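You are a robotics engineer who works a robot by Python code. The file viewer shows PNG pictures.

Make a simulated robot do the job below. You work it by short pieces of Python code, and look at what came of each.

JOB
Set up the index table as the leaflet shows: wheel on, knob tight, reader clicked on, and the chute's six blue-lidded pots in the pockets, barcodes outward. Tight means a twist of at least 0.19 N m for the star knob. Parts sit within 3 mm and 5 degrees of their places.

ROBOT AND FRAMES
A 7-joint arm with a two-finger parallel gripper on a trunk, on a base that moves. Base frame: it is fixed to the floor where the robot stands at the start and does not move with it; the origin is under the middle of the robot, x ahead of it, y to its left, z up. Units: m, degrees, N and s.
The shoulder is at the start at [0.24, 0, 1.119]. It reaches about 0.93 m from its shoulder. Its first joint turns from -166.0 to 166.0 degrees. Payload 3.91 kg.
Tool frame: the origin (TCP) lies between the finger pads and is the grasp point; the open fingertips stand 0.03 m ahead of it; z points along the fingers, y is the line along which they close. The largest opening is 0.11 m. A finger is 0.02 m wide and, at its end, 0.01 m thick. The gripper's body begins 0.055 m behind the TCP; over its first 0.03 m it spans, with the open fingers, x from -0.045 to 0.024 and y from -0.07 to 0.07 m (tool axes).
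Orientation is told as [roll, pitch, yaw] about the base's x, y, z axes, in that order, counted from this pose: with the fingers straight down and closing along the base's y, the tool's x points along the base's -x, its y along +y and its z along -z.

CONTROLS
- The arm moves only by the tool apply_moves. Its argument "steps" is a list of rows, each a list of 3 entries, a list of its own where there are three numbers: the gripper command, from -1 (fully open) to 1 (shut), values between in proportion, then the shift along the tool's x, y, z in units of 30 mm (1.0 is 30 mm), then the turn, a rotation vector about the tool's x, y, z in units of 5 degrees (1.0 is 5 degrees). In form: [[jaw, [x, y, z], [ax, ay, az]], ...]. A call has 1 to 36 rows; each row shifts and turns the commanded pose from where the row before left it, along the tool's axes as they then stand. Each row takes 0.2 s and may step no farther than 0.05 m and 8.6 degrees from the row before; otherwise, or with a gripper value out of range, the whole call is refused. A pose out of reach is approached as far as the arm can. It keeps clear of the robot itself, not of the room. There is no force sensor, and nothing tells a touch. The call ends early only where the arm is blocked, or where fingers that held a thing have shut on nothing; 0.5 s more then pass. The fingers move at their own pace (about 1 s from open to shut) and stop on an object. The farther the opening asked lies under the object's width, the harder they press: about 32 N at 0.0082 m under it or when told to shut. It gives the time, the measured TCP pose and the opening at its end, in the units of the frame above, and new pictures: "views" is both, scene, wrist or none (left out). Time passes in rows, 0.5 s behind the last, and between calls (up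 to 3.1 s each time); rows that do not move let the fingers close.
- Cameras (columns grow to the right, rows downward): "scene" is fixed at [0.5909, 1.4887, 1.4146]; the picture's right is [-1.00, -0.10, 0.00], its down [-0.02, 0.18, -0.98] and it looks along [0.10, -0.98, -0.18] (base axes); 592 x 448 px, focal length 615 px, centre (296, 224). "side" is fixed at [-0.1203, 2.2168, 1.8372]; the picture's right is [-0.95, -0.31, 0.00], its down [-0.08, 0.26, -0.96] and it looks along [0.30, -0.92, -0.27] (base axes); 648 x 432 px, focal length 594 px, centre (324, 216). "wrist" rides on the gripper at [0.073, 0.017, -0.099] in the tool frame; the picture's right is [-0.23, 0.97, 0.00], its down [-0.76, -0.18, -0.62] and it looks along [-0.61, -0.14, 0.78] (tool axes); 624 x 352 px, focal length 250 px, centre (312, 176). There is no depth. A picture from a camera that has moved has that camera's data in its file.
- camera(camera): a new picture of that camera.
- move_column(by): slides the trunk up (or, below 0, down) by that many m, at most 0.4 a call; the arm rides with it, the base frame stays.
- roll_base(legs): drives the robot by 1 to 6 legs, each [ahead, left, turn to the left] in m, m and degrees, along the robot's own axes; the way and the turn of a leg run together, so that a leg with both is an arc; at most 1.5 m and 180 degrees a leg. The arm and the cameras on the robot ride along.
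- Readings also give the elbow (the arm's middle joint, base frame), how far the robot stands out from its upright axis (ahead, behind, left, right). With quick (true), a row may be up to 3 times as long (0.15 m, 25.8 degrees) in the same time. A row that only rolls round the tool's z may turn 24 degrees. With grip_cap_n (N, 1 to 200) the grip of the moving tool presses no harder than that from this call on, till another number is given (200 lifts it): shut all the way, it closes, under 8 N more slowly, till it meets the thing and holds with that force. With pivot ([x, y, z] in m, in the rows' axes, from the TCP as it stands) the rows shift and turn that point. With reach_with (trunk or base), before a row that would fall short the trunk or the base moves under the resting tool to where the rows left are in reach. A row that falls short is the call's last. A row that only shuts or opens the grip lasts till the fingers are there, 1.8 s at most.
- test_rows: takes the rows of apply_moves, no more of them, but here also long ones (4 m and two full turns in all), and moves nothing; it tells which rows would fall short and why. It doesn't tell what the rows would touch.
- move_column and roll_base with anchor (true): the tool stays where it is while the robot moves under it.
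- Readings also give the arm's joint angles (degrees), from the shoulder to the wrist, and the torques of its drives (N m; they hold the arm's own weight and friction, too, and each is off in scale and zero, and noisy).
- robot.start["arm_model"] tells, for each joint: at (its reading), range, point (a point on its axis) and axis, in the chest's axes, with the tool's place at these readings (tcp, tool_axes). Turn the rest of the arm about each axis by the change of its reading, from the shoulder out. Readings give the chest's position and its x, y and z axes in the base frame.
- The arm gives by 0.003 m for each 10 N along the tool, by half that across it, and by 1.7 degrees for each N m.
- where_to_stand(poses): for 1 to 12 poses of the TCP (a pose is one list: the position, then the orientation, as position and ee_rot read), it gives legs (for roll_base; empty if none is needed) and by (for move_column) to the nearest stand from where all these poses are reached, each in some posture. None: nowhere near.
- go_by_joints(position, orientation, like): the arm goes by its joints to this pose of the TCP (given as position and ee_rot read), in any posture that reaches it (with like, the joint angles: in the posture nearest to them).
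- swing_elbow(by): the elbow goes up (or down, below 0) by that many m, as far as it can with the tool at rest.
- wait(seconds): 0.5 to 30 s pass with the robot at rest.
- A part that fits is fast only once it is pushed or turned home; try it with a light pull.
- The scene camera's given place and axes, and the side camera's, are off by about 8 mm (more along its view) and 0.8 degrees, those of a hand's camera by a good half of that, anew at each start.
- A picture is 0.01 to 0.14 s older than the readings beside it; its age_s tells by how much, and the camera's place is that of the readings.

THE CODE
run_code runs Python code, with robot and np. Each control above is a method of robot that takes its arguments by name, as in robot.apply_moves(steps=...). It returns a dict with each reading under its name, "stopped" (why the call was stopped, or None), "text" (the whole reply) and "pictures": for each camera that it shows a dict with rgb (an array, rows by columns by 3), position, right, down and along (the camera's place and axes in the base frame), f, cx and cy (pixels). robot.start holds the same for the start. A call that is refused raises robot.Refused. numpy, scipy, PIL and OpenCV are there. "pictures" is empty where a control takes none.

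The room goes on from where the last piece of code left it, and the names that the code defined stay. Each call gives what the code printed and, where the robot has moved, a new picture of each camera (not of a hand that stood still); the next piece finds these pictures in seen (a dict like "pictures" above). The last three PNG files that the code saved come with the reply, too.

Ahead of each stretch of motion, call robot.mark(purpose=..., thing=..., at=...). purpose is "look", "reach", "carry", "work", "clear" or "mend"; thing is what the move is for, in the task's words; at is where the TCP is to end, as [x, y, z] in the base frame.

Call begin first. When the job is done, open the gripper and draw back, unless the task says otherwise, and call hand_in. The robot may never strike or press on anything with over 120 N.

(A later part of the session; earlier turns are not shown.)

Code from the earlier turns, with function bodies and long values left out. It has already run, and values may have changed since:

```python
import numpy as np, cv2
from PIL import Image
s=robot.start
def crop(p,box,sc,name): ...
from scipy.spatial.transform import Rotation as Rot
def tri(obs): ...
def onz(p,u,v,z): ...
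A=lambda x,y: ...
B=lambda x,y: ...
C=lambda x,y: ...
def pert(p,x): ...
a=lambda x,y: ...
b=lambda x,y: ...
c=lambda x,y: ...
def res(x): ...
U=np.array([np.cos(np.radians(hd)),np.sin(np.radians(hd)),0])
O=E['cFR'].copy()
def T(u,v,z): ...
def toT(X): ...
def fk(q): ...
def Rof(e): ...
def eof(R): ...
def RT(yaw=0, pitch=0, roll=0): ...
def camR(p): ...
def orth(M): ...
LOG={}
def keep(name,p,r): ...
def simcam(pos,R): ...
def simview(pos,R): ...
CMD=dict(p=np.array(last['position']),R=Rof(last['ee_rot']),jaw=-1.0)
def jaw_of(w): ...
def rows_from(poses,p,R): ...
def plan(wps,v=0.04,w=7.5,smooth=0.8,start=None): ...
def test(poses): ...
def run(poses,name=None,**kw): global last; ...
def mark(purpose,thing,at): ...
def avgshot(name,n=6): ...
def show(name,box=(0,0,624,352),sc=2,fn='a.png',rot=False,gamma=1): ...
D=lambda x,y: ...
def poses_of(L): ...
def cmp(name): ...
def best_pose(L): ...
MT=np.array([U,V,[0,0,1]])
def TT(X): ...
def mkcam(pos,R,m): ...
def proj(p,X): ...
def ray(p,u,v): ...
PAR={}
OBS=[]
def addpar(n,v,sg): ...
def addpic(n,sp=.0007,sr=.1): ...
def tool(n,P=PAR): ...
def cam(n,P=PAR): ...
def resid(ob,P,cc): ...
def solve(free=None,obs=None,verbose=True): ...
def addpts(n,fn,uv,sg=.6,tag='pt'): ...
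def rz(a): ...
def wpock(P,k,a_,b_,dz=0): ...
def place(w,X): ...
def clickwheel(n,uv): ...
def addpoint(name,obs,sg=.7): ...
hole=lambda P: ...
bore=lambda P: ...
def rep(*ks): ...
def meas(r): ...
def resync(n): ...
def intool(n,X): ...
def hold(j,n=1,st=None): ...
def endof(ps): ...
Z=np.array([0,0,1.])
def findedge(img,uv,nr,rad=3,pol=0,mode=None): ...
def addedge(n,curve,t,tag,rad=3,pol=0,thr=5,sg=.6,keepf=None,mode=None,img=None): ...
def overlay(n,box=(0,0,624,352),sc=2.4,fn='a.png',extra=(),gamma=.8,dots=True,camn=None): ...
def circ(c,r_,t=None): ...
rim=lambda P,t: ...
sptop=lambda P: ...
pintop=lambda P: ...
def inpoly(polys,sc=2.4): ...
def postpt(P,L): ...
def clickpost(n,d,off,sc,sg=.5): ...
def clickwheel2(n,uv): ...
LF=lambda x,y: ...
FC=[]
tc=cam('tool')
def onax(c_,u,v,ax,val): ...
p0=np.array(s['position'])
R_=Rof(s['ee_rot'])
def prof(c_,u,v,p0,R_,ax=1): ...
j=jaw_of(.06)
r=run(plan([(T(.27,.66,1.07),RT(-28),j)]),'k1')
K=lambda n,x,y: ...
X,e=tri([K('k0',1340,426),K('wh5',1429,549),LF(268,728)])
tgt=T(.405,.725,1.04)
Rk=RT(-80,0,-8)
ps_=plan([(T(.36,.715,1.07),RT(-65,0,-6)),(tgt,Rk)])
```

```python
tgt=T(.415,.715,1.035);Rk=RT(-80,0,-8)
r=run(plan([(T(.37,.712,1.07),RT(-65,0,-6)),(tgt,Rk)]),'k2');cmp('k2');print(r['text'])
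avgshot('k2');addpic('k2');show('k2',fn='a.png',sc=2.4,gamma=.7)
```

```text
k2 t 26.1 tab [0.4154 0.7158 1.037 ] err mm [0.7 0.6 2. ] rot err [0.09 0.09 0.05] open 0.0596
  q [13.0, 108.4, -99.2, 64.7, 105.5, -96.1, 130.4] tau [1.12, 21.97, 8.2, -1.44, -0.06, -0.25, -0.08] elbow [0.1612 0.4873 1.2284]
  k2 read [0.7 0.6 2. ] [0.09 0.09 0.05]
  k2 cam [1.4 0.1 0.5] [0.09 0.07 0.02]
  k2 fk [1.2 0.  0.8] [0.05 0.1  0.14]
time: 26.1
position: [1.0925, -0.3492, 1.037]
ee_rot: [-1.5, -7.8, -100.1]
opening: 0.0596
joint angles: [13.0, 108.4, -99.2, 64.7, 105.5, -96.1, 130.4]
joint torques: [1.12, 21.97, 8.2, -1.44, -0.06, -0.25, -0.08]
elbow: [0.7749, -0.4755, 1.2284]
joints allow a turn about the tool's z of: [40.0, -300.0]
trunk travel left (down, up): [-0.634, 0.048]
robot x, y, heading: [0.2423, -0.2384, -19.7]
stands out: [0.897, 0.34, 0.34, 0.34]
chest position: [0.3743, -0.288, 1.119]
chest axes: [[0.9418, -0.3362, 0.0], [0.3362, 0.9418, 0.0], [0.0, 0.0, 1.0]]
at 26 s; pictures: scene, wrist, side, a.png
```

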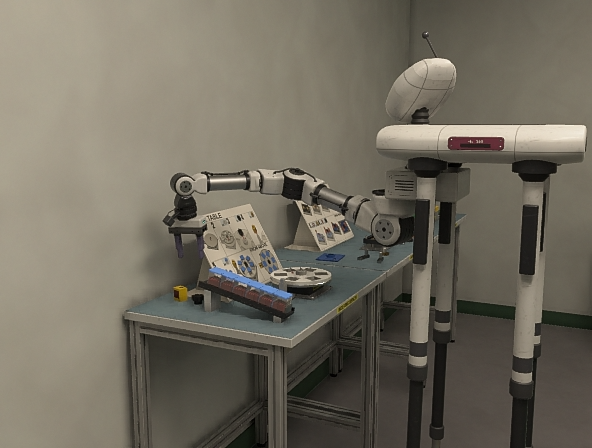

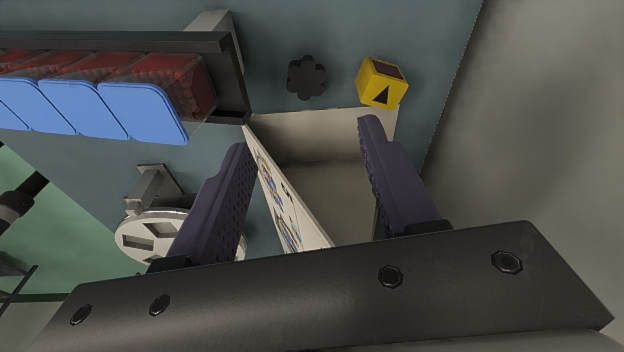

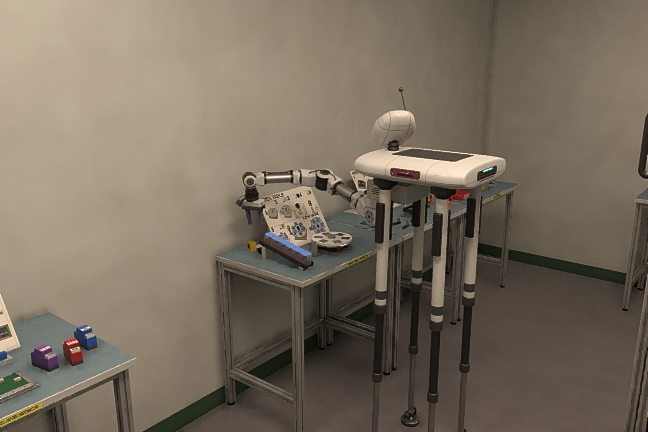

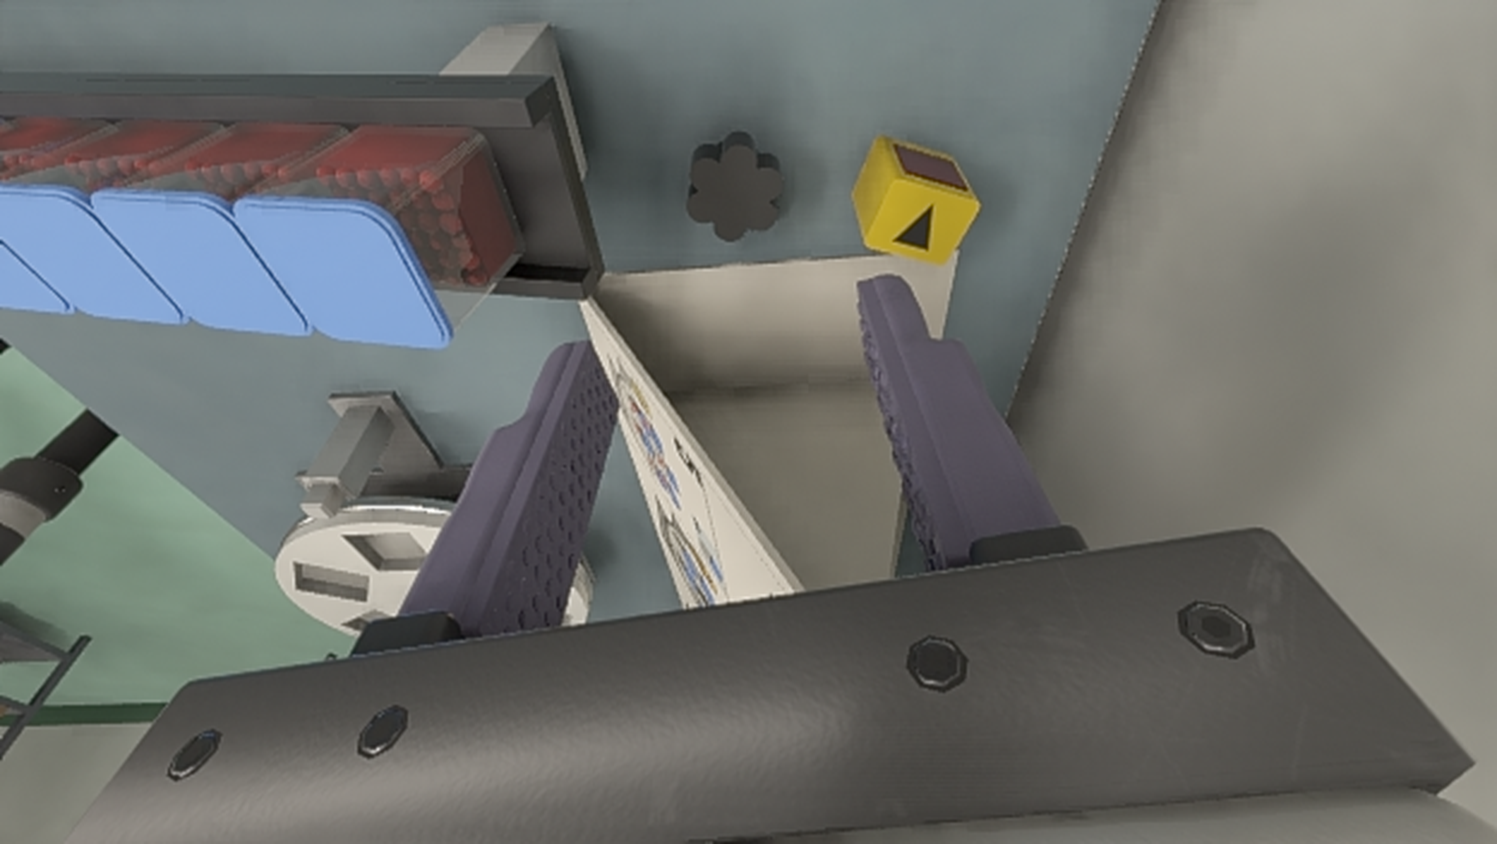

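```python
X,e=tri([K('k2',734.5,193),(cam('k0'),505+507/14,145+493/14)]);print(toT(X),e)
kc=toT(X);lob=toT(onz(*K('k2',730,241),kc[2]))-kc;print(lob,np.degrees(np.arctan2(lob[1],lob[0])))
addpar('knob',list(kc)+[np.arctan2(lob[1],lob[0])],[.02,.02,.02,.3]);addpar('ks',[.0125,.006],.005)
def star(ks,t): # t = lobe number + fraction
    k=np.floor(t);an=np.radians(60*k);b_=an+(t-k-.5)*np.radians(150)
    return np.stack([ks[0]*np.cos(an)+ks[1]*np.cos(b_),ks[0]*np.sin(an)+ks[1]*np.sin(b_),0*t],-1)
kcurve=lambda P,t:place(P['knob'],star(P['ks'],t))
tk=(np.arange(6)[:,None]+np.linspace(.1,.9,5)).ravel()
clickpost('k2',{(3,-1,1):(302,501),(3,1,1):(325,501)},[0,0],2.4,1.)
clickwheel2('k2',np.array([(341,535),(404,529),(376,570),(295,564),(367,577),(368,600),(297,590)])/2.4)
addpoint('foot1',[('k2',328/2.4,394/2.4),('k1',414/2.4,99/2.4),('wh6',1293/2.4,30/2.4),('wh7',1326/2.4,35/2.4)])
for it in range(2):
    print(addedge('k2',kcurve,tk,'knob',rad=2,thr=3),addedge('k0',kcurve,tk,'knob',rad=1.5,thr=3,keepf=lambda u,v:u>533));solve(verbose=False)
rep('knob','ks','@k2','m');print(np.degrees(PAR['knob'][3]))
addpoint('railR',[('k0',1462/2.4,452/2.4),('leaf',624-135/3.2,280-703/3.2),('k2',584/2.4,299/2.4)])
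solve(['railR'],verbose=False);rep('railR')
X,e=tri([K('k1',1079,241),K('k2',524,96)]);print('rail L',toT(X),e)
X,e=tri([K('k1',1058,245),K('k2',377,211)]);print('lid L',toT(X),e)
X,e=tri([K('k1',934,324),K('k2',450,349)]);print('lid R',toT(X),e)
for x,y in[(597,302),(805,592),(785,592)]:
    o_,d_=ray(*K('k2',x,y));o_=toT(o_);d_=MT@d_;print('leaflet edge',o_+d_*(.636-o_[1])/d_[1])
print('strip',toT(onz(*K('k2',610,274),.851)),toT(onz(*K('k2',957,250),.851)))
i1=overlay('k2',(275,45,415,115),10,None,extra=[kcurve(PAR,np.linspace(0,5.999,90))],gamma=.6)
i2=overlay('k0',(484,150,624,200),10,None,extra=[kcurve(PAR,np.linspace(0,5.999,90)),kcurve(PAR,np.linspace(0,5.999,90))-[0,0,.014]],gamma=.6)
Image.fromarray(np.vstack([i1,i2])).save('a.png')
```

```text
[0.4137 0.6855 0.8756] [0.0003300042769906557, 0.0003300042769905493]
[-0.0033 -0.022   0.    ] -98.65460053641657
k2 [0.1 2.4 1.3 1.3 1.2 1.  0.2]
14 18
27 18
knob [ 0.4134  0.6841  0.8767 -1.7799] +- [0.0006 0.0007 0.001  0.0124]
ks [0.0136 0.0073] +- [0.0005 0.0004]
@k2 [ 0.0001  0.0007  0.0016 -0.0002 -0.      0.0001] +- [0.0016 0.0015 0.0013 0.0006 0.0006 0.0006]
m [-0.0006 -0.0061  0.0033 -0.0023  0.0041  0.0099 -0.0017  0.0003] +- [0.001  0.0012 0.0012 0.0005 0.0002 0.0009 0.0022 0.001 ]
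-101.97902601058976
railR [0.3634 0.6853 0.9456] +- [0.0005 0.0006 0.0006]
rail L [0.3636 0.7476 0.9443] [0.00016188938513208098, 0.0001618893851320785]
lid L [0.3349 0.7366 0.9821] [0.00043890542940036304, 0.00043890542940037855]
lid R [0.3341 0.6941 0.9814] [0.0006127792210577749, 0.0006127792210577627]
leaflet edge [0.3446 0.636  0.8774]
leaflet edge [0.4325 0.636  1.0296]
leaflet edge [0.4266 0.636  1.0294]
strip [0.3464 0.6342 0.851 ] [0.5198 0.6377 0.851 ]
at 26 s; pictures: a.png
```

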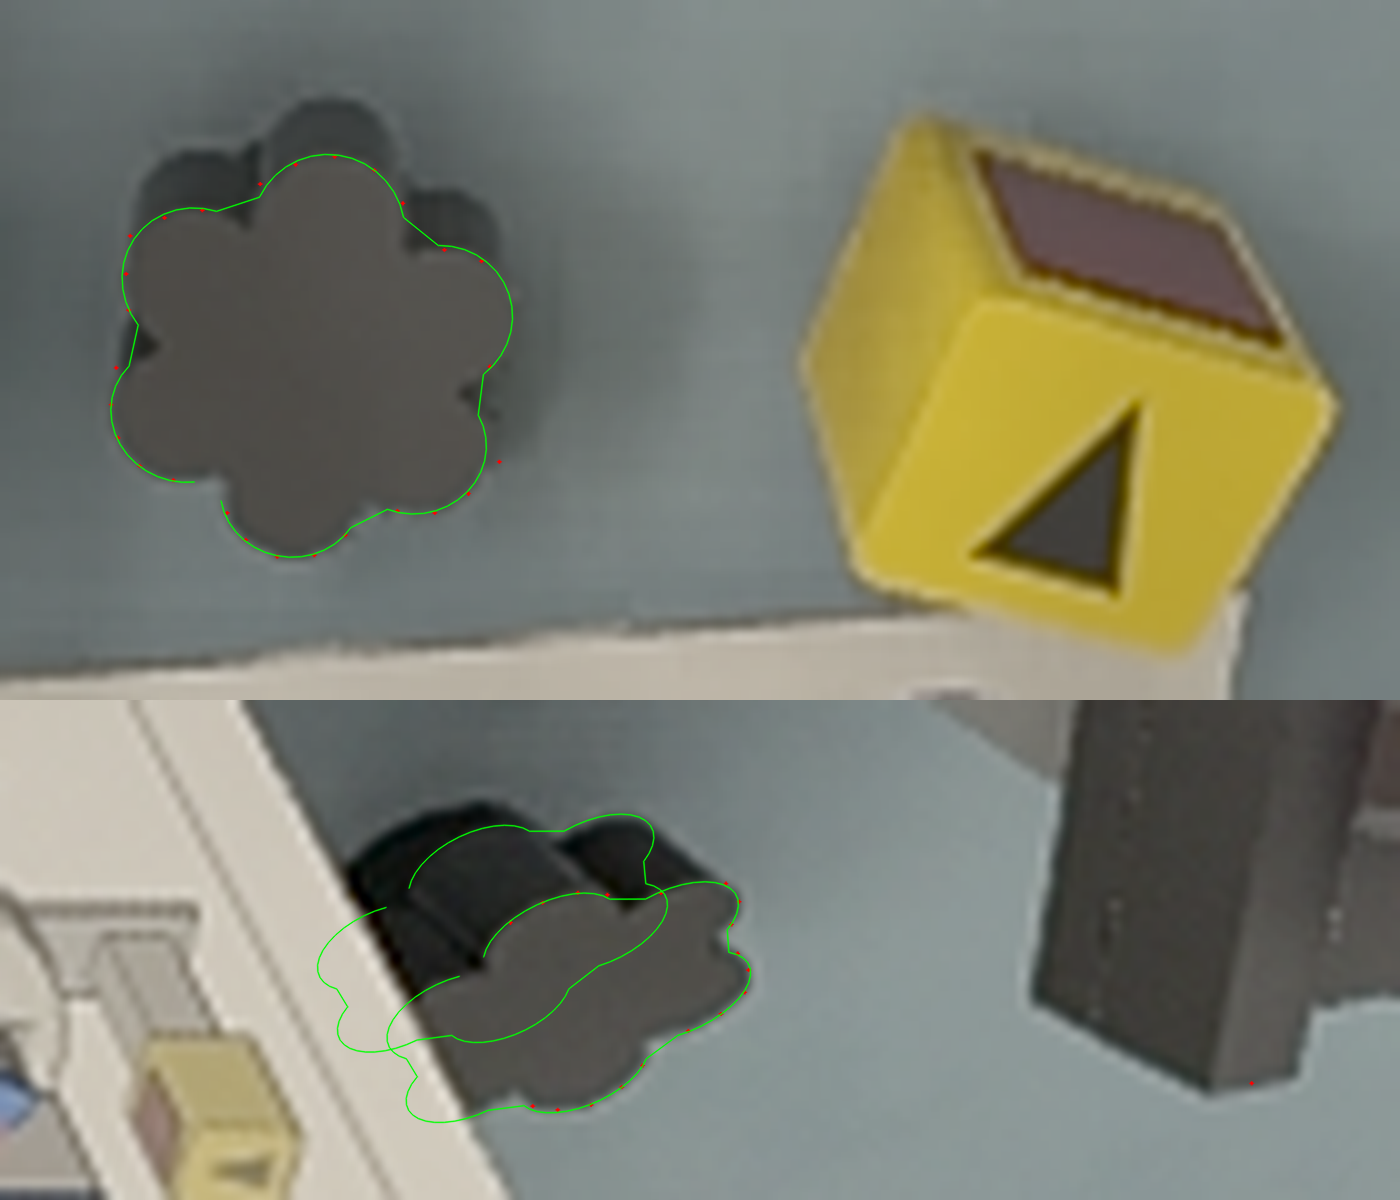

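```python
# reader: u,v,ztop,direction of arrow ; half depth, half width, height, arrow tip, arrow base, arrow half width
addpar('reader',[.484,.68,.893,np.radians(70)],[.02,.02,.02,.3]);addpar('rs',[.015,.016,.044,.009,-.009,.007],[.005,.005,.01,.004,.004,.004])
def rdpt(P,L):
    q=P['rs'];return np.array([[a_*q[0],b_*q[1],-c*q[2]] for a_,b_,c in L])
def rdarrow(P):q=P['rs'];return np.array([[q[3],0,0],[q[4],q[5],0],[q[4],-q[5],0]])
Lr=[(1,1,0),(1,-1,0),(-1,-1,0),(-1,1,0),(1,1,1),(1,-1,1),(-1,1,1)]
addpts('k2',lambda P:place(P['reader'],rdpt(P,Lr)),np.array([(978,298),(1345,398),(1182,664),(853,580),(912,108),(1215,198),(797,360)])/10+[275,45],.7,'reader')
addpts('k2',lambda P:place(P['reader'],rdarrow(P)),np.array([(1142,397),(966,558),(1120,598)])/10+[275,45],.5,'arrow')
for z in(.889,.893,.897):print([toT(onz(cam('k2'),275+x/10,45+y/10,z))[:2] for x,y in[(978,298),(1345,398),(853,580)]])
print([toT(onz(cam('k2'),275+x/10,45+y/10,.849))[:2] for x,y in[(912,108),(1215,198),(797,360)]])
from scipy.spatial import cKDTree
def boxpts(lo,hi,st=.004):
    g=[np.linspace(l,h,max(2,int(np.ceil(abs(h-l)/st))+1)) for l,h in zip(lo,hi)];G=np.stack(np.meshgrid(*g,indexing='ij'),-1);m=np.ones(G.shape[:3],bool);m[1:-1,1:-1,1:-1]=False;return G[m]
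def cylpts(r_,z0,z1,st=.005):return np.vstack([circ([0,0,z],r_) for z in np.arange(z0,z1+1e-6,st)])
def hand(op):
    h=op/2;d={}
    d['fing']=np.vstack([boxpts([-.01,sg*h,.005],[.01,sg*(h+.011),.03]) for sg in(1,-1)]+[boxpts([-.012,sg*h,-.055],[.012,sg*(h+.016),.005]) for sg in(1,-1)])
    d['body']=boxpts([-.024,-max(.054,h+.016),-.1],[.024,max(.054,h+.016),-.055]);d['motor']=boxpts([-.047,-.03,-.097],[-.024,.03,-.055])
    d['flange']=cylpts(.036,-.17,-.1);d['j6']=cylpts(.05,-.24,-.17);d['cam']=boxpts([.052,-.008,-.14],[.098,.045,-.082])
    return d
def slab(p0,e1,e2,e3,st=.003):
    L=[np.linalg.norm(e) for e in(e1,e2,e3)];B_=boxpts([0,0,0],L,st);return np.array(p0)+B_@np.array([np.array(e)/l for e,l in zip((e1,e2,e3),L)])
sl=np.radians(12);cu=np.array([np.cos(sl),0,np.sin(sl)]);cn=np.array([-np.sin(sl),0,np.cos(sl)]);cv_=np.array([0,1.,0])
ENV={'leaf':np.vstack([slab([.3286,.637,.854],[.149,.003,.262],[.008,0,0],[.004,-.2,0]),slab([.517,.639,.85],[-.036,0,.265],[.005,0,0],[.002,-.1,0])]),
'chute':np.vstack([slab([.3636,.685,.9456],-.1*cu,.008*cv_,-.016*cn),slab([.3636,.740,.9456],-.1*cu,.008*cv_,-.016*cn),slab(np.array([.3636,.685,.9456])-.008*cn,-.1*cu,.063*cv_,-.008*cn),slab([.325,.69,.85],[.022,0,0],.055*cv_,[0,0,.07])]),
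'pots':slab([.336,.693,.982],-.1*cu,.045*cv_,-.05*cn),'reader':place(np.array([.484,.681,.893,np.radians(70)]),boxpts([-.016,-.017,-.044],[.016,.017,0],.003)),'wall':slab([.58,.6,.85],[.003,0,0],[0,.3,0],[0,0,.4],.005)}
TREE={k:cKDTree(v) for k,v in ENV.items()}
def clear(p_,R_,op,skip=(),n=4):
    out=[]
    for hn,H_ in hand(op).items():
        W=(H_@R_.T+p_-O)@MT.T
        for en,t_ in TREE.items():
            if en not in skip:out.append((round(float(t_.query(W,distance_upper_bound=.06)[0].min())*1e3,1),hn,en))
    return sorted(out)[:n]
def RL(yaw,lean,side=0):return RT(yaw)@Rot.from_euler('y',-lean,degrees=True).as_matrix()@Rot.from_euler('x',side,degrees=True).as_matrix() # lean>0: the hand's back leans to the camera's side
for yaw in(-102,-95,-42):
    for lean in(0,6,10,14):
        R_=RL(yaw,lean);p_=T(.4134,.6841,.8655)-.03*R_[:,2];print(yaw,lean,clear(p_,R_,.05))
```

```text
[array([0.476 , 0.6933]), array([0.5122, 0.6815]), array([0.467 , 0.6648])]
[array([0.4751, 0.6952]), array([0.5106, 0.6836]), array([0.4663, 0.6672])]
[array([0.4742, 0.6971]), array([0.509 , 0.6857]), array([0.4655, 0.6696])]
[array([0.476 , 0.6948]), array([0.5089, 0.6837]), array([0.4661, 0.6684])]
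-102 0 [(0.2, 'motor', 'leaf'), (4.7, 'fing', 'chute'), (4.9, 'body', 'chute'), (7.2, 'j6', 'leaf')]
-102 6 [(5.5, 'fing', 'chute'), (5.8, 'body', 'chute'), (9.7, 'fing', 'reader'), (10.1, 'motor', 'leaf')]
-102 10 [(6.4, 'body', 'chute'), (6.5, 'fing', 'chute'), (9.9, 'fing', 'reader'), (17.0, 'motor', 'leaf')]
-102 14 [(5.6, 'body', 'chute'), (7.4, 'fing', 'chute'), (9.7, 'fing', 'reader'), (17.6, 'body', 'pots')]
-95 0 [(0.3, 'motor', 'leaf'), (4.9, 'body', 'chute'), (5.5, 'fing', 'chute'), (7.0, 'j6', 'leaf')]
-95 6 [(4.9, 'body', 'chute'), (5.7, 'fing', 'chute'), (9.2, 'fing', 'reader'), (9.7, 'motor', 'leaf')]
-95 10 [(5.5, 'body', 'chute'), (5.8, 'fing', 'chute'), (9.1, 'fing', 'reader'), (15.8, 'motor', 'leaf')]
-95 14 [(4.8, 'body', 'chute'), (6.2, 'fing', 'chute'), (9.4, 'fing', 'reader'), (17.3, 'body', 'pots')]
-42 0 [(0.7, 'body', 'leaf'), (2.6, 'motor', 'leaf'), (3.5, 'cam', 'pots'), (7.2, 'j6', 'leaf')]
-42 6 [(0.9, 'motor', 'leaf'), (1.0, 'body', 'leaf'), (2.3, 'cam', 'pots'), (5.4, 'body', 'chute')]
-42 10 [(1.1, 'body', 'leaf'), (1.3, 'body', 'chute'), (2.0, 'cam', 'pots'), (5.9, 'motor', 'leaf')]
-42 14 [(1.0, 'body', 'chute'), (1.3, 'cam', 'pots'), (5.4, 'fing', 'chute'), (6.8, 'body', 'leaf')]
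at 26 s; pictures: none, as the robot has not moved
```

```python
solve(['reader','rs'],verbose=False);rep('reader','rs')
Rk=RL(-102,9);gk=T(.4134,.6841,.8665)-.03*Rk[:,2]-0.0008*Rk[:,0]
ps_=plan([(gk-.10*Rk[:,2]+.003*U,Rk,jaw_of(.048),.025),(gk-.022*Rk[:,2],None,None,.02)])
for p_,R_,j in ps_:print(toT(p_),clear(p_,R_,(1-j)*.055,n=2))
test(ps_)
if min(clear(p_,R_,(1-j)*.055)[0][0] for p_,R_,j in ps_)>5:
    mark("reach","star knob",gk)
    r=run(ps_,'k3');cmp('k3');addpic('k3');overlay('k3',extra=[kcurve(PAR,np.linspace(0,5.999,90))],gamma=.7)
```

```text
reader [0.4866 0.6784 0.8984 1.2438] +- [0.0042 0.0083 0.0146 0.0109]
rs [ 0.0142  0.0177  0.0439  0.0098 -0.0093  0.0082] +- [0.001  0.0012 0.0031 0.0008 0.0008 0.0007]
[0.4155 0.7138 1.0311] [(41.2, 'motor', 'leaf'), (42.5, 'fing', 'pots')]
[0.417  0.7107 1.0203] [(34.4, 'motor', 'leaf'), (42.3, 'fing', 'pots')]
[0.4188 0.7069 1.0075] [(27.1, 'motor', 'leaf'), (38.2, 'fing', 'chute')]
[0.4198 0.7034 0.9934] [(21.4, 'motor', 'leaf'), (27.3, 'fing', 'chute')]
[0.4191 0.7003 0.9761] [(18.0, 'motor', 'leaf'), (18.4, 'fing', 'chute')]
[0.4178 0.6974 0.9577] [(13.6, 'fing', 'chute'), (16.7, 'motor', 'leaf')]
[0.4164 0.6946 0.9392] [(8.9, 'fing', 'chute'), (16.0, 'motor', 'leaf')]
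[0.4153 0.6922 0.9237] [(7.1, 'fing', 'chute'), (15.5, 'motor', 'leaf')]
[0.4149 0.6913 0.918 ] [(6.8, 'fing', 'chute'), (15.2, 'motor', 'leaf')]
9 rows: every row is in reach
k3 t 28.2 tab [0.4157 0.6923 0.9174] err mm [ 1.1  0.7 -0.6] rot err [-0.08  0.05  0.26] open 0.0486
  q [15.3, 100.7, -106.1, 68.7, 102.0, -87.4, 153.3] tau [1.01, 22.22, 8.66, -1.54, -0.08, -0.3, 0.0] elbow [0.1723 0.4671 1.1783]
  k3 read [ 1.1  0.7 -0.6] [-0.08  0.05  0.26]
  k3 cam [ 2.  -0.6 -1. ] [-0.11  0.03  0.15]
  k3 fk [ 1.1  0.1 -0.9] [-0.04  0.13  0.15]
at 28 s; pictures: scene, wrist, side, a.png
```

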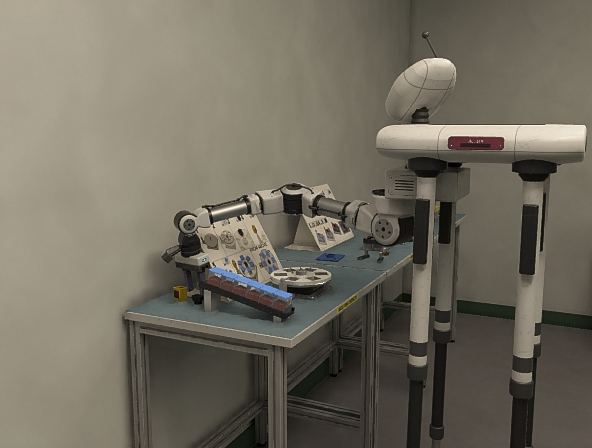

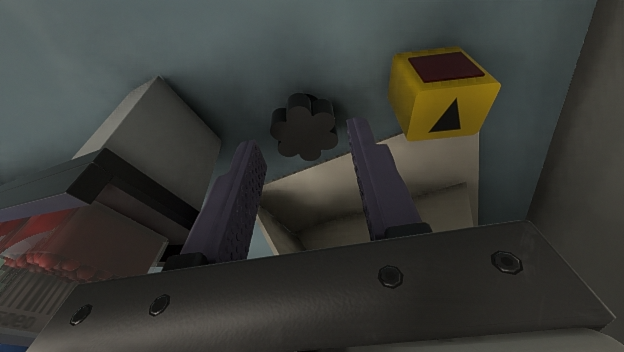

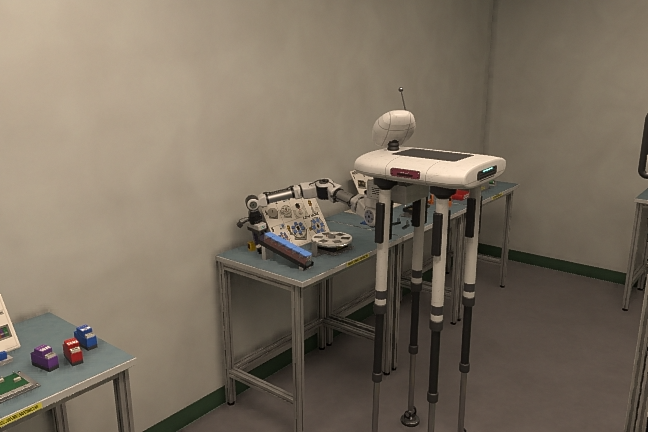

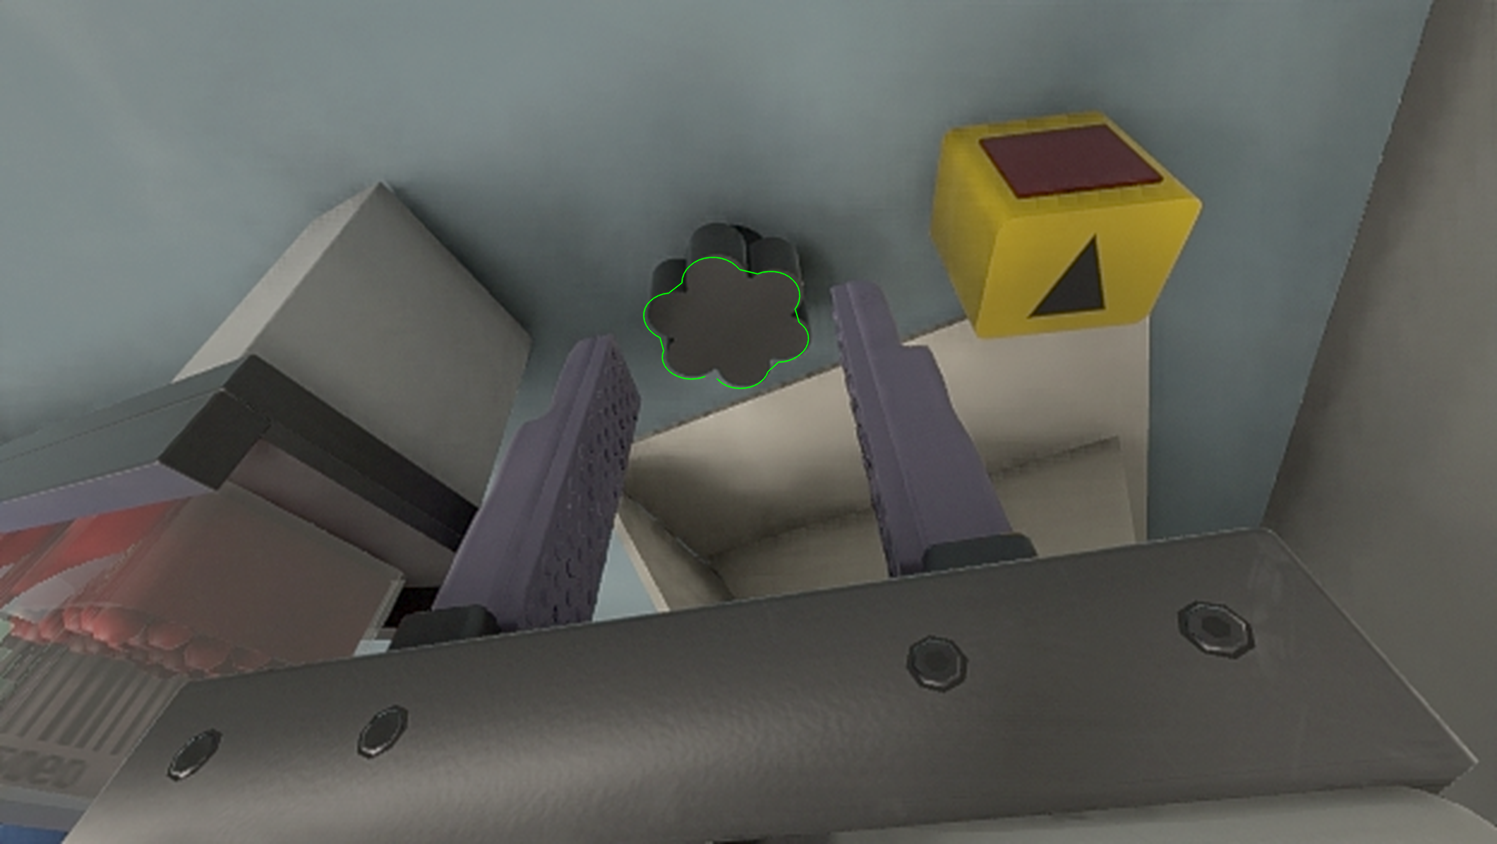

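```python
avgshot('k3')
addpts('k3',lambda P:place(P['reader'],rdpt(P,Lr)),np.array([(1001,219),(1206,203),(1141,324),(979,341),(944,127),(1100,110),(928,228)])/2.4,.8,'reader')
addpts('k3',lambda P:place(P['reader'],rdarrow(P)),np.array([(1096,232),(1026,319),(1106,310)])/2.4,.5,'arrow')
print(addedge('k3',kcurve,tk,'knob',rad=2,thr=2));solve(verbose=False);rep('knob','ks','reader','rs','@k3','m')
print('rail L',toT(tri([K('k1',1079,241),K('k2',524,96),K('k3',160,460)])[0]),'floor',toT(tri([K('k2',553,75),K('k3',251,354)])[0]))
kn_=PAR['knob'];want=TT(kn_[:3]-[0,0,.0102])-.03*Rk[:,2]-0.0008*Rk[:,0];gk=CMD['p']+want-tool('k3')[0];print(toT(want),toT(gk),clear(want,Rk,.048))
ps_=plan([(gk,None,None,.012)],smooth=.4);ps_+=hold(1,1,ps_[-1])
r=run(ps_,'k4');cmp('k4');avgshot('k4');addpic('k4');overlay('k4',extra=[kcurve(PAR,np.linspace(0,5.999,90))],gamma=.6)
```

```text
30
knob [ 0.4138  0.6837  0.876  -1.7811] +- [0.0004 0.0006 0.0009 0.0071]
ks [0.0139 0.007 ] +- [0.0003 0.0002]
reader [0.489  0.6741 0.8911 1.2314] +- [0.0007 0.001  0.0014 0.0063]
rs [ 0.0145  0.0184  0.0454  0.0103 -0.0096  0.0086] +- [0.0002 0.0002 0.0007 0.0003 0.0003 0.0002]
@k3 [ 0.0003  0.0002  0.0002 -0.0003  0.0003  0.0003] +- [0.0017 0.0017 0.0017 0.0005 0.0005 0.0005]
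m [-0.0009 -0.0057  0.0037 -0.0024  0.004   0.0099 -0.0019  0.0007] +- [0.0009 0.0011 0.0011 0.0005 0.0002 0.0008 0.0021 0.001 ]
rail L [0.3639 0.7472 0.9444] floor [0.3677 0.7472 0.927 ]
[0.4146 0.6875 0.8956] [0.4137 0.6868 0.8961] [(6.6, 'body', 'chute'), (7.4, 'fing', 'chute'), (10.3, 'fing', 'reader'), (14.4, 'motor', 'leaf')]
k4 t 30.3 tab [0.4143 0.6872 0.8965] err mm [0.7 0.1 0.4] rot err [-0.08  0.05  0.26] open 0.0394
  q [16.0, 98.9, -106.7, 69.6, 100.4, -85.9, 153.8] tau [1.54, 22.46, 8.27, -1.78, 0.06, -0.45, -0.04] elbow [0.1726 0.4646 1.1651]
  k4 read [0.7 0.1 0.4] [-0.08  0.05  0.26]
  k4 cam [ 1.   1.5 -0.1] [-0.05  0.06  0.24]
  k4 fk [ 0.7 -0.1 -0.9] [-0.06  0.09  0.13]
at 30 s; pictures: scene, wrist, side, a.png
```

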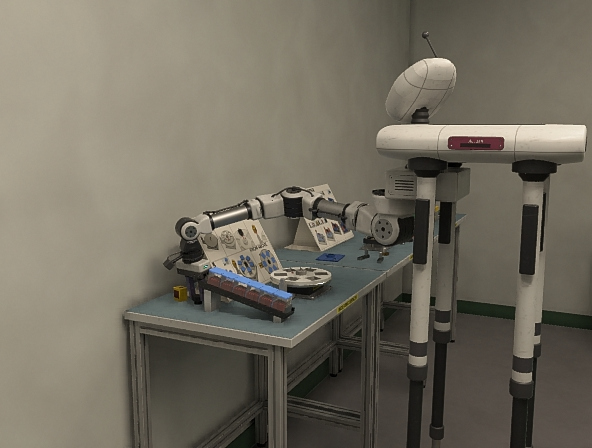

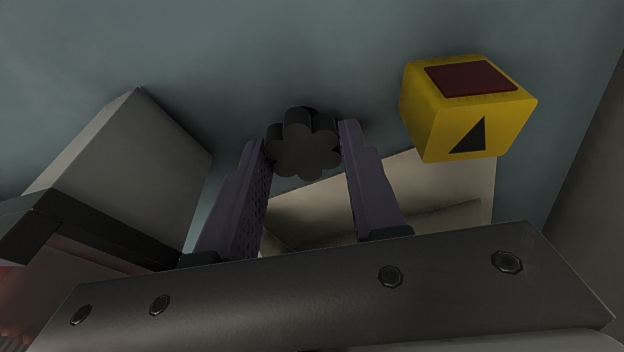

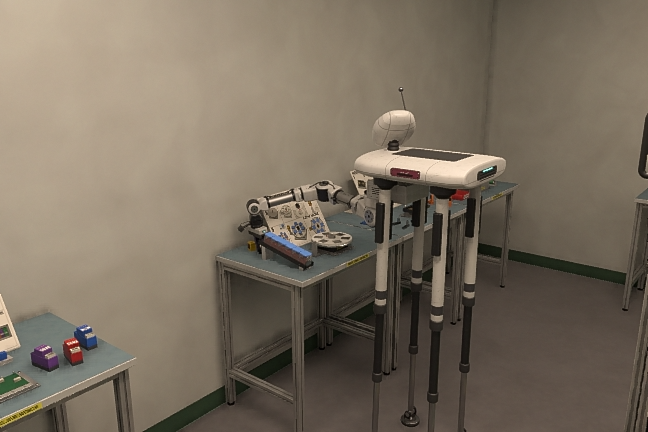

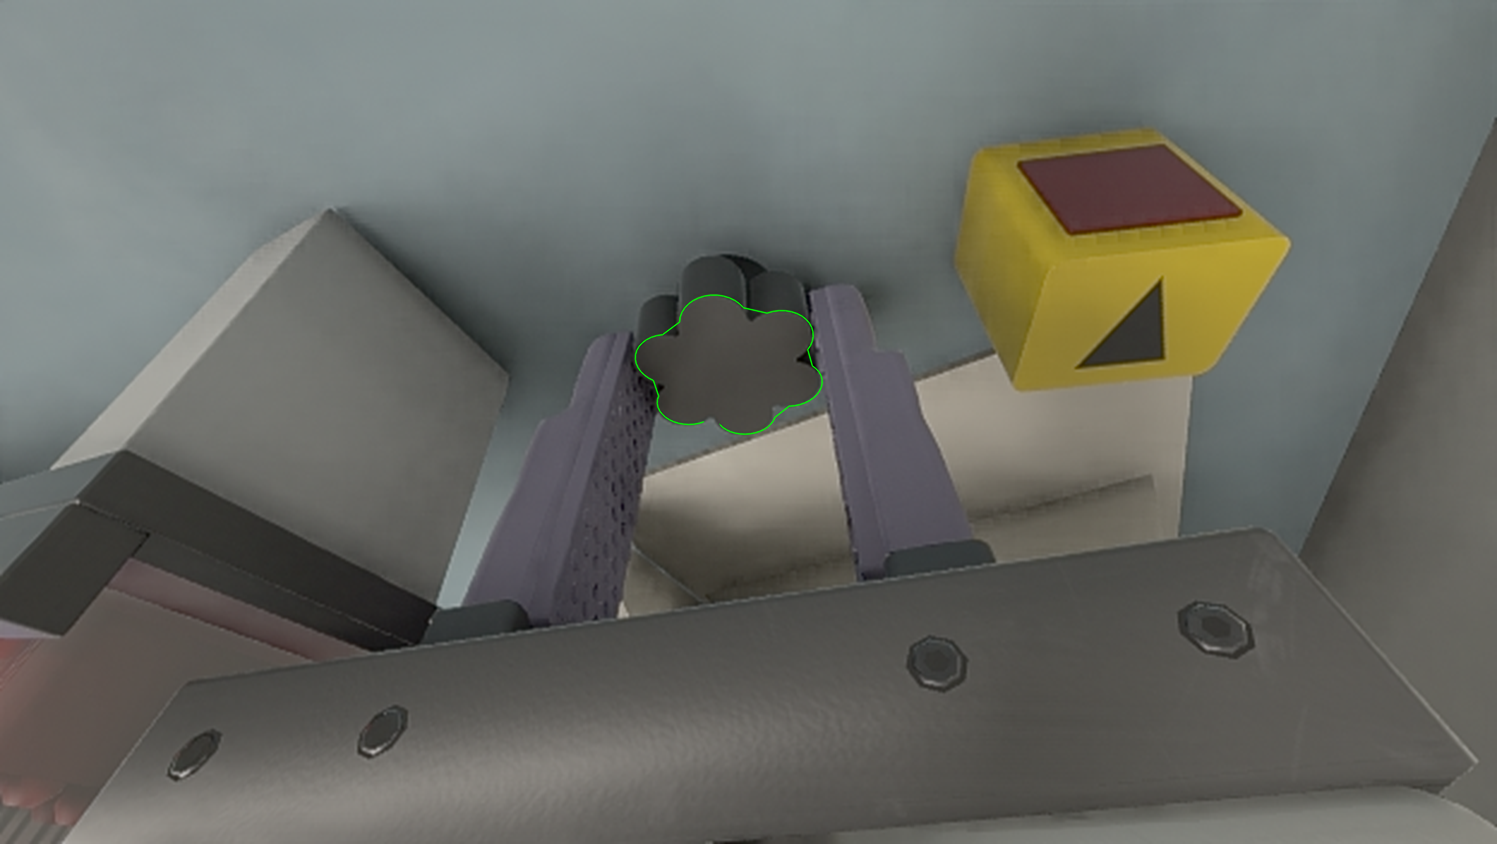

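```python
addpts('k4',lambda P:place(P['reader'],rdpt(P,Lr)),np.array([(1050,266),(1296,241),(1200,377),(1017,394),(975,148),(1155,127),(952,261)])/2.4,.8,'reader')
addpts('k4',lambda P:place(P['reader'],rdarrow(P)),np.array([(1163,275),(1073,370),(1166,359)])/2.4,.5,'arrow')
print(addedge('k4',kcurve,tk,'knob',rad=2,thr=2));solve(['knob','ks','reader','rs','@k4','@k3','@k2'],verbose=False);rep('knob','ks','reader','rs','@k4')
KC=intool('k4',PAR['knob'][:3]);KA=tool('k4')[1].T@Z;KR=tool('k4')[1].T@MT.T@rz(PAR['knob'][3]);print(KC,KA)
ENV['leaf']=np.vstack([slab([.3286,.637,.854],[.149,.003,.262],[.008,0,0],[.008,-.422,0],.004),slab([.517,.639,.85],[-.036,0,.265],[.005,0,0],[.002,-.1,0])]);ENV['pots']=slab([.336,.693,.982],-.28*cu,.045*cv_,-.05*cn)
TREE={k:cKDTree(v) for k,v in ENV.items()}
Rk0=tool('k4')[1]
def Rknob(yaw):return Rot.from_euler('z',yaw+102,degrees=True).as_matrix()@Rk0
def pknob(yaw,ztop,c=None):c=PAR['plate'][:2] if c is None else c;return TT([c[0],c[1],ztop])-Rknob(yaw)@KC
ztab=.849;kh=PAR['knob'][2]-ztab;zst=PAR['plate'][2]+PAR['pl'][1];print(kh,zst)
wps=[(gk-.06*Rk[:,2]+.002*U,None,1,.02),(gk-.15*Rk[:,2]+.003*U,Rknob(-98),1,.03),(T(.35,.70,1.075),Rknob(-70),1),(T(.25,.56,1.04),Rknob(50),1),(pknob(175,zst+kh+.022),Rknob(175),1),(pknob(190,zst+kh+.008),Rknob(190),1)]
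ps_=plan(wps,w=8.4);print(sorted([clear(p_,R_,.04)[0] for p_,R_,j in ps_])[:10]);t_=test(ps_)
```

```text
26
knob [ 0.4138  0.6837  0.8761 -1.7812] +- [0.0003 0.0002 0.0003 0.0055]
ks [0.0139 0.0071] +- [0.0002 0.0002]
reader [0.4891 0.674  0.891  1.2314] +- [0.0005 0.0007 0.0008 0.0046]
rs [ 0.0145  0.0185  0.045   0.0105 -0.0094  0.0086] +- [0.0002 0.0002 0.0005 0.0002 0.0002 0.0001]
@k4 [-0.0002  0.0001 -0.      0.     -0.0003 -0.0005] +- [0.0017 0.0016 0.0016 0.0004 0.0003 0.0003]
[-0.0005  0.0002  0.0197] [-0.1582 -0.0004 -0.9874]
0.027064213771708978 0.9321974367704228
[(10.4, 'fing', 'chute'), (10.9, 'fing', 'chute'), (12.9, 'fing', 'chute'), (16.0, 'motor', 'leaf'), (19.7, 'motor', 'leaf'), (27.3, 'motor', 'leaf'), (38.5, 'motor', 'leaf'), (51.1, 'fing', 'pots'), (51.7, 'fing', 'pots'), (51.9, 'fing', 'pots')]
Traceback (most recent call last):
  File "code32", line 13, in <module>
    ps_=plan(wps,w=8.4);print(sorted([clear(p_,R_,.04)[0] for p_,R_,j in ps_])[:10]);t_=test(ps_)
                                                                                        ~~~~^^^^^
  File "code7", line 24, in test
    r=robot.test_rows(steps=rows_from(poses,CMD['p'],CMD['R']));print(len(poses),'rows:',r['text']);return r
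Refused: the rows must be a list of 1 to 36 entries
at 30 s; pictures: none, as the robot has not moved
```

```python
wps=[(gk-.06*Rk[:,2]+.002*U,None,1,.02),(gk-.15*Rk[:,2]+.003*U,Rknob(-98),1,.03),(T(.36,.705,1.075),Rknob(-72),1),(T(.225,.52,1.03),Rknob(80),1)]
ps_=plan(wps,w=8.4);t_=test(ps_)
if 'every row' in t_['text']:
    mark("carry","star knob",pknob(190,zst+kh-.005))
    r=run(ps_,'k5');cmp('k5');avgshot('k5');addpic('k5');print(r['text'])
    def held_star(n,KC_=None,KR_=None,t=np.linspace(0,5.999,90),dz=0):
        p_,R_=tool(n);X=(star(PAR['ks'],t)+[0,0,dz])@(KR if KR_ is None else KR_).T+(KC if KC_ is None else KC_);return (X@R_.T+p_-O)@MT.T
    def pockets():return [place(PAR['wheel2'],wpock(PAR,np.full(5,k),[-1,-1,1,1,-1],[-1,1,1,-1,-1])) for k in range(6)]
    overlay('k5',extra=[held_star('k5')]+pockets(),gamma=.7)
```

```text
29 rows: every row is in reach
k5 t 36.4 tab [0.2255 0.5186 1.0292] err mm [-0.1 -1.5 -0.8] rot err [-0.18 -0.1  -0.28] open 0.0394
  q [65.9, 92.1, -73.2, 120.9, 103.9, -94.8, -22.4] tau [0.57, 15.96, 8.76, -1.0, 0.18, -0.17, -0.02] elbow [0.0029 0.2116 1.1438]
  k5 read [-0.1 -1.5 -0.8] [-0.18 -0.1  -0.28]
  k5 cam [ 1.9 -1.3 -1.3] [-0.12 -0.1  -0.19]
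  k5 fk [ 0.8 -0.9 -0.9] [-0.2  -0.18 -0.15]
time: 36.4
position: [0.846, -0.4684, 1.0292]
ee_rot: [-0.2, -9.0, 59.7]
opening: 0.0394
joint angles: [65.9, 92.1, -73.2, 120.9, 103.9, -94.8, -22.4]
joint torques: [0.57, 15.96, 8.76, -1.0, 0.18, -0.17, -0.02]
elbow: [0.5309, -0.6793, 1.1438]
joints allow a turn about the tool's z of: [200.0, -150.0]
trunk travel left (down, up): [-0.634, 0.048]
robot x, y, heading: [0.2424, -0.2384, -19.7]
stands out: [0.703, 0.34, 0.34, 0.383]
chest position: [0.3742, -0.2876, 1.1194]
chest axes: [[0.9418, -0.3362, 0.0], [0.3362, 0.9418, 0.0001], [0.0, -0.0001, 1.0]]
at 36 s; pictures: scene, wrist, side, a.png
```

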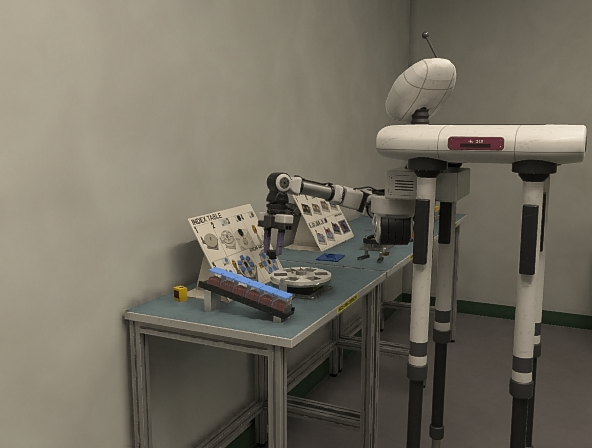

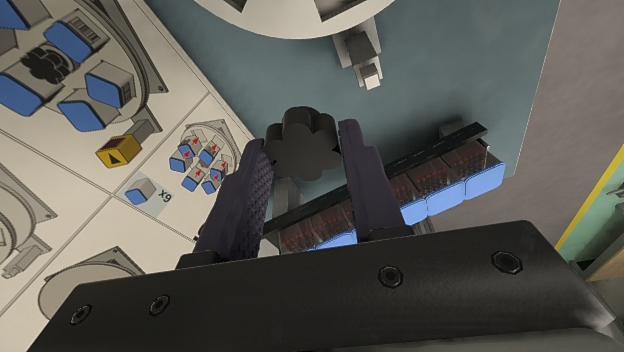

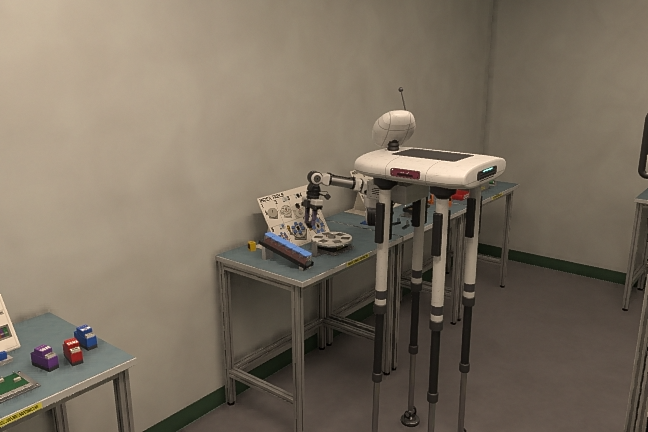

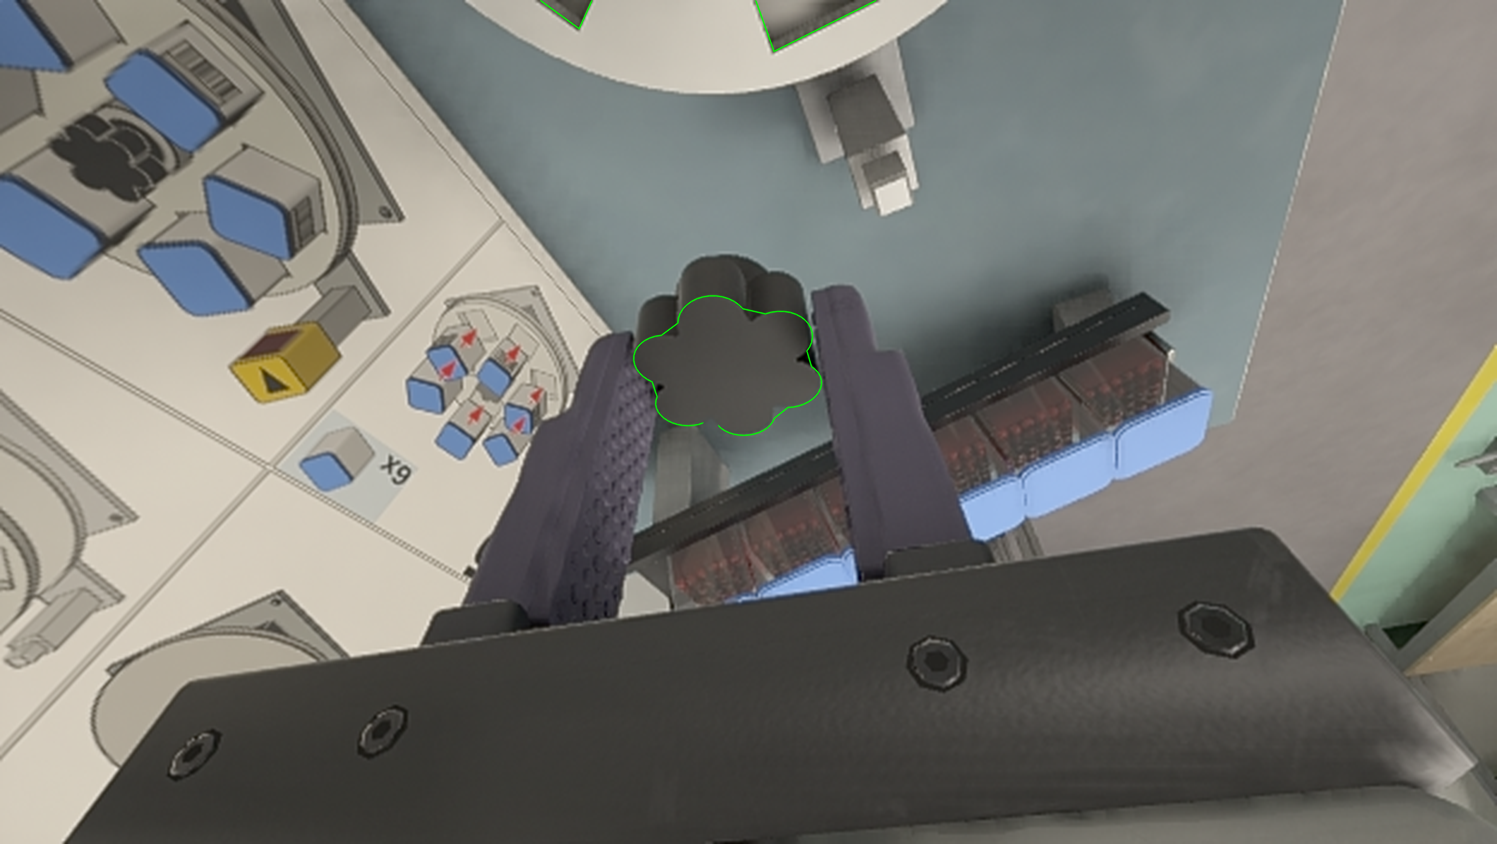

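```python
ps_=plan([(pknob(178,zst+kh+.022),Rknob(178),1),(pknob(195,zst+kh+.006),Rknob(195),1)],w=8.4);print(sorted([clear(p_,R_,.04)[0] for p_,R_,j in ps_])[:3]);t_=test(ps_)
assert 'every row' in t_['text']
r=run(ps_,'k6');cmp('k6');avgshot('k6');addpic('k6');print(r['text'])
def hull_mask(m,uv):cv2.fillConvexPoly(m,cv2.convexHull(np.round(np.clip(uv,-3000,3000)).astype(np.int32)),1)
def occl(n,tool_objs=(),bench_objs=(),grow=9):
    m=np.zeros((352,624),np.uint8);h=LOG[n]['opening']/2;tc=cam('tool')
    cv2.fillPoly(m,[np.array([(26,352),(78,284),(530,220),(624,310),(624,352)])],1)
    for sg in(1,-1):
        hull_mask(m,proj(tc,boxpts([-.01,sg*h,.0],[.01,sg*(h+.012),.03],1)));hull_mask(m,proj(tc,boxpts([-.011,sg*h,-.055],[.012,sg*(h+.017),.003],1)))
    for X in tool_objs:hull_mask(m,proj(tc,X))
    for X in bench_objs:hull_mask(m,proj(cam(n),TT(X)))
    m=cv2.dilate(m,np.ones((grow,grow),np.uint8))
    return lambda u,v:m[np.clip(v.astype(int),0,351),np.clip(u.astype(int),0,623)]==0
def pockcurve(P,t):
    i=np.floor(t).astype(int);f=2*(t-i)-1;k=i//4;e=i%4
    a_=np.choose(e,[-1+0*f,f,1+0*f,-f]);b_=np.choose(e,[f,1+0*f,-f,-1+0*f]);return place(P['wheel2'],wpock(P,k,a_,b_))
tp=(np.arange(24)[:,None]+np.linspace(.12,.88,5)).ravel()
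def locate(n,tool_objs=(),bench_objs=()):
    kf=occl(n,tool_objs,bench_objs)
    for rad in(2.5,1.5):
        c_=addedge(n,pockcurve,tp,'pock',rad=rad,pol=0,thr=3,keepf=kf,sg=.5);solve(['@'+n],[ob for ob in OBS if ob[0]==n],verbose=False)
    cc={};print('locate',n,c_,[round(float(np.std(resid(ob,PAR,cc))),2) for ob in OBS if ob[0]==n],PAR['@'+n][3:]*1e3,'true-cmd mm',(tool(n)[0]-LOG[n]['cmd']['p'])@MT.T*1e3)
knobhull=np.vstack([circ([0,0,0],.021),circ([0,0,-.014],.021),circ([0,0,-.028],.016)])@KR.T+KC
locate('k6',[knobhull])
def knob_at(n):
    p_,R_=tool(n);top=toT(p_+R_@KC);bot=toT(p_+R_@(KC-kh*KA));print('knob top-plate',(top-PAR['plate'][:3])*1e3,'bottom',(bot-PAR['plate'][:3])*1e3);return bot
knob_at('k6')
overlay('k6',extra=[held_star('k6')]+pockets(),gamma=.7)
```

```text
[(inf, 'body', 'chute'), (inf, 'body', 'chute'), (inf, 'body', 'chute')]
16 rows: every row is in reach
k6 t 40.1 tab [0.1831 0.4043 0.9841] err mm [-0.3 -2.1 -0.5] rot err [-0.25 -0.38 -0.02] open 0.0394
  q [77.6, 96.6, -83.0, 121.3, 103.7, -100.2, -149.8] tau [0.51, 15.75, 8.87, -0.83, 0.16, -0.34, 0.06] elbow [-0.0653  0.1868  1.1665]
  k6 read [-0.3 -2.1 -0.5] [-0.25 -0.38 -0.02]
  k6 cam [ 1.4 -0.  -1. ] [-0.17 -0.32  0.03]
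  k6 fk [-0.  -0.6 -0.9] [-0.07 -0.23  0.02]
time: 40.1
position: [0.7667, -0.5609, 0.9841]
ee_rot: [0.2, -8.7, 174.9]
opening: 0.0394
joint angles: [77.6, 96.6, -83.0, 121.3, 103.7, -100.2, -149.8]
joint torques: [0.51, 15.75, 8.87, -0.83, 0.16, -0.34, 0.06]
elbow: [0.4583, -0.6789, 1.1665]
joints allow a turn about the tool's z of: [160.0, -20.0]
trunk travel left (down, up): [-0.634, 0.048]
robot x, y, heading: [0.2424, -0.2384, -19.7]
stands out: [0.719, 0.34, 0.34, 0.411]
chest position: [0.3734, -0.2881, 1.1193]
chest axes: [[0.9418, -0.3362, -0.0001], [0.3362, 0.9418, 0.0], [0.0, 0.0, 1.0]]
locate k6 58 [0.2] [ 0.7491 -0.0681  0.2622] true-cmd mm [ 1.3798 -0.5422 -0.5465]
knob top-plate [ 1.4945 -0.5625 66.1248] bottom [ 1.6534 -0.5872 39.0611]
at 40 s; pictures: scene, wrist, side, a.png
```

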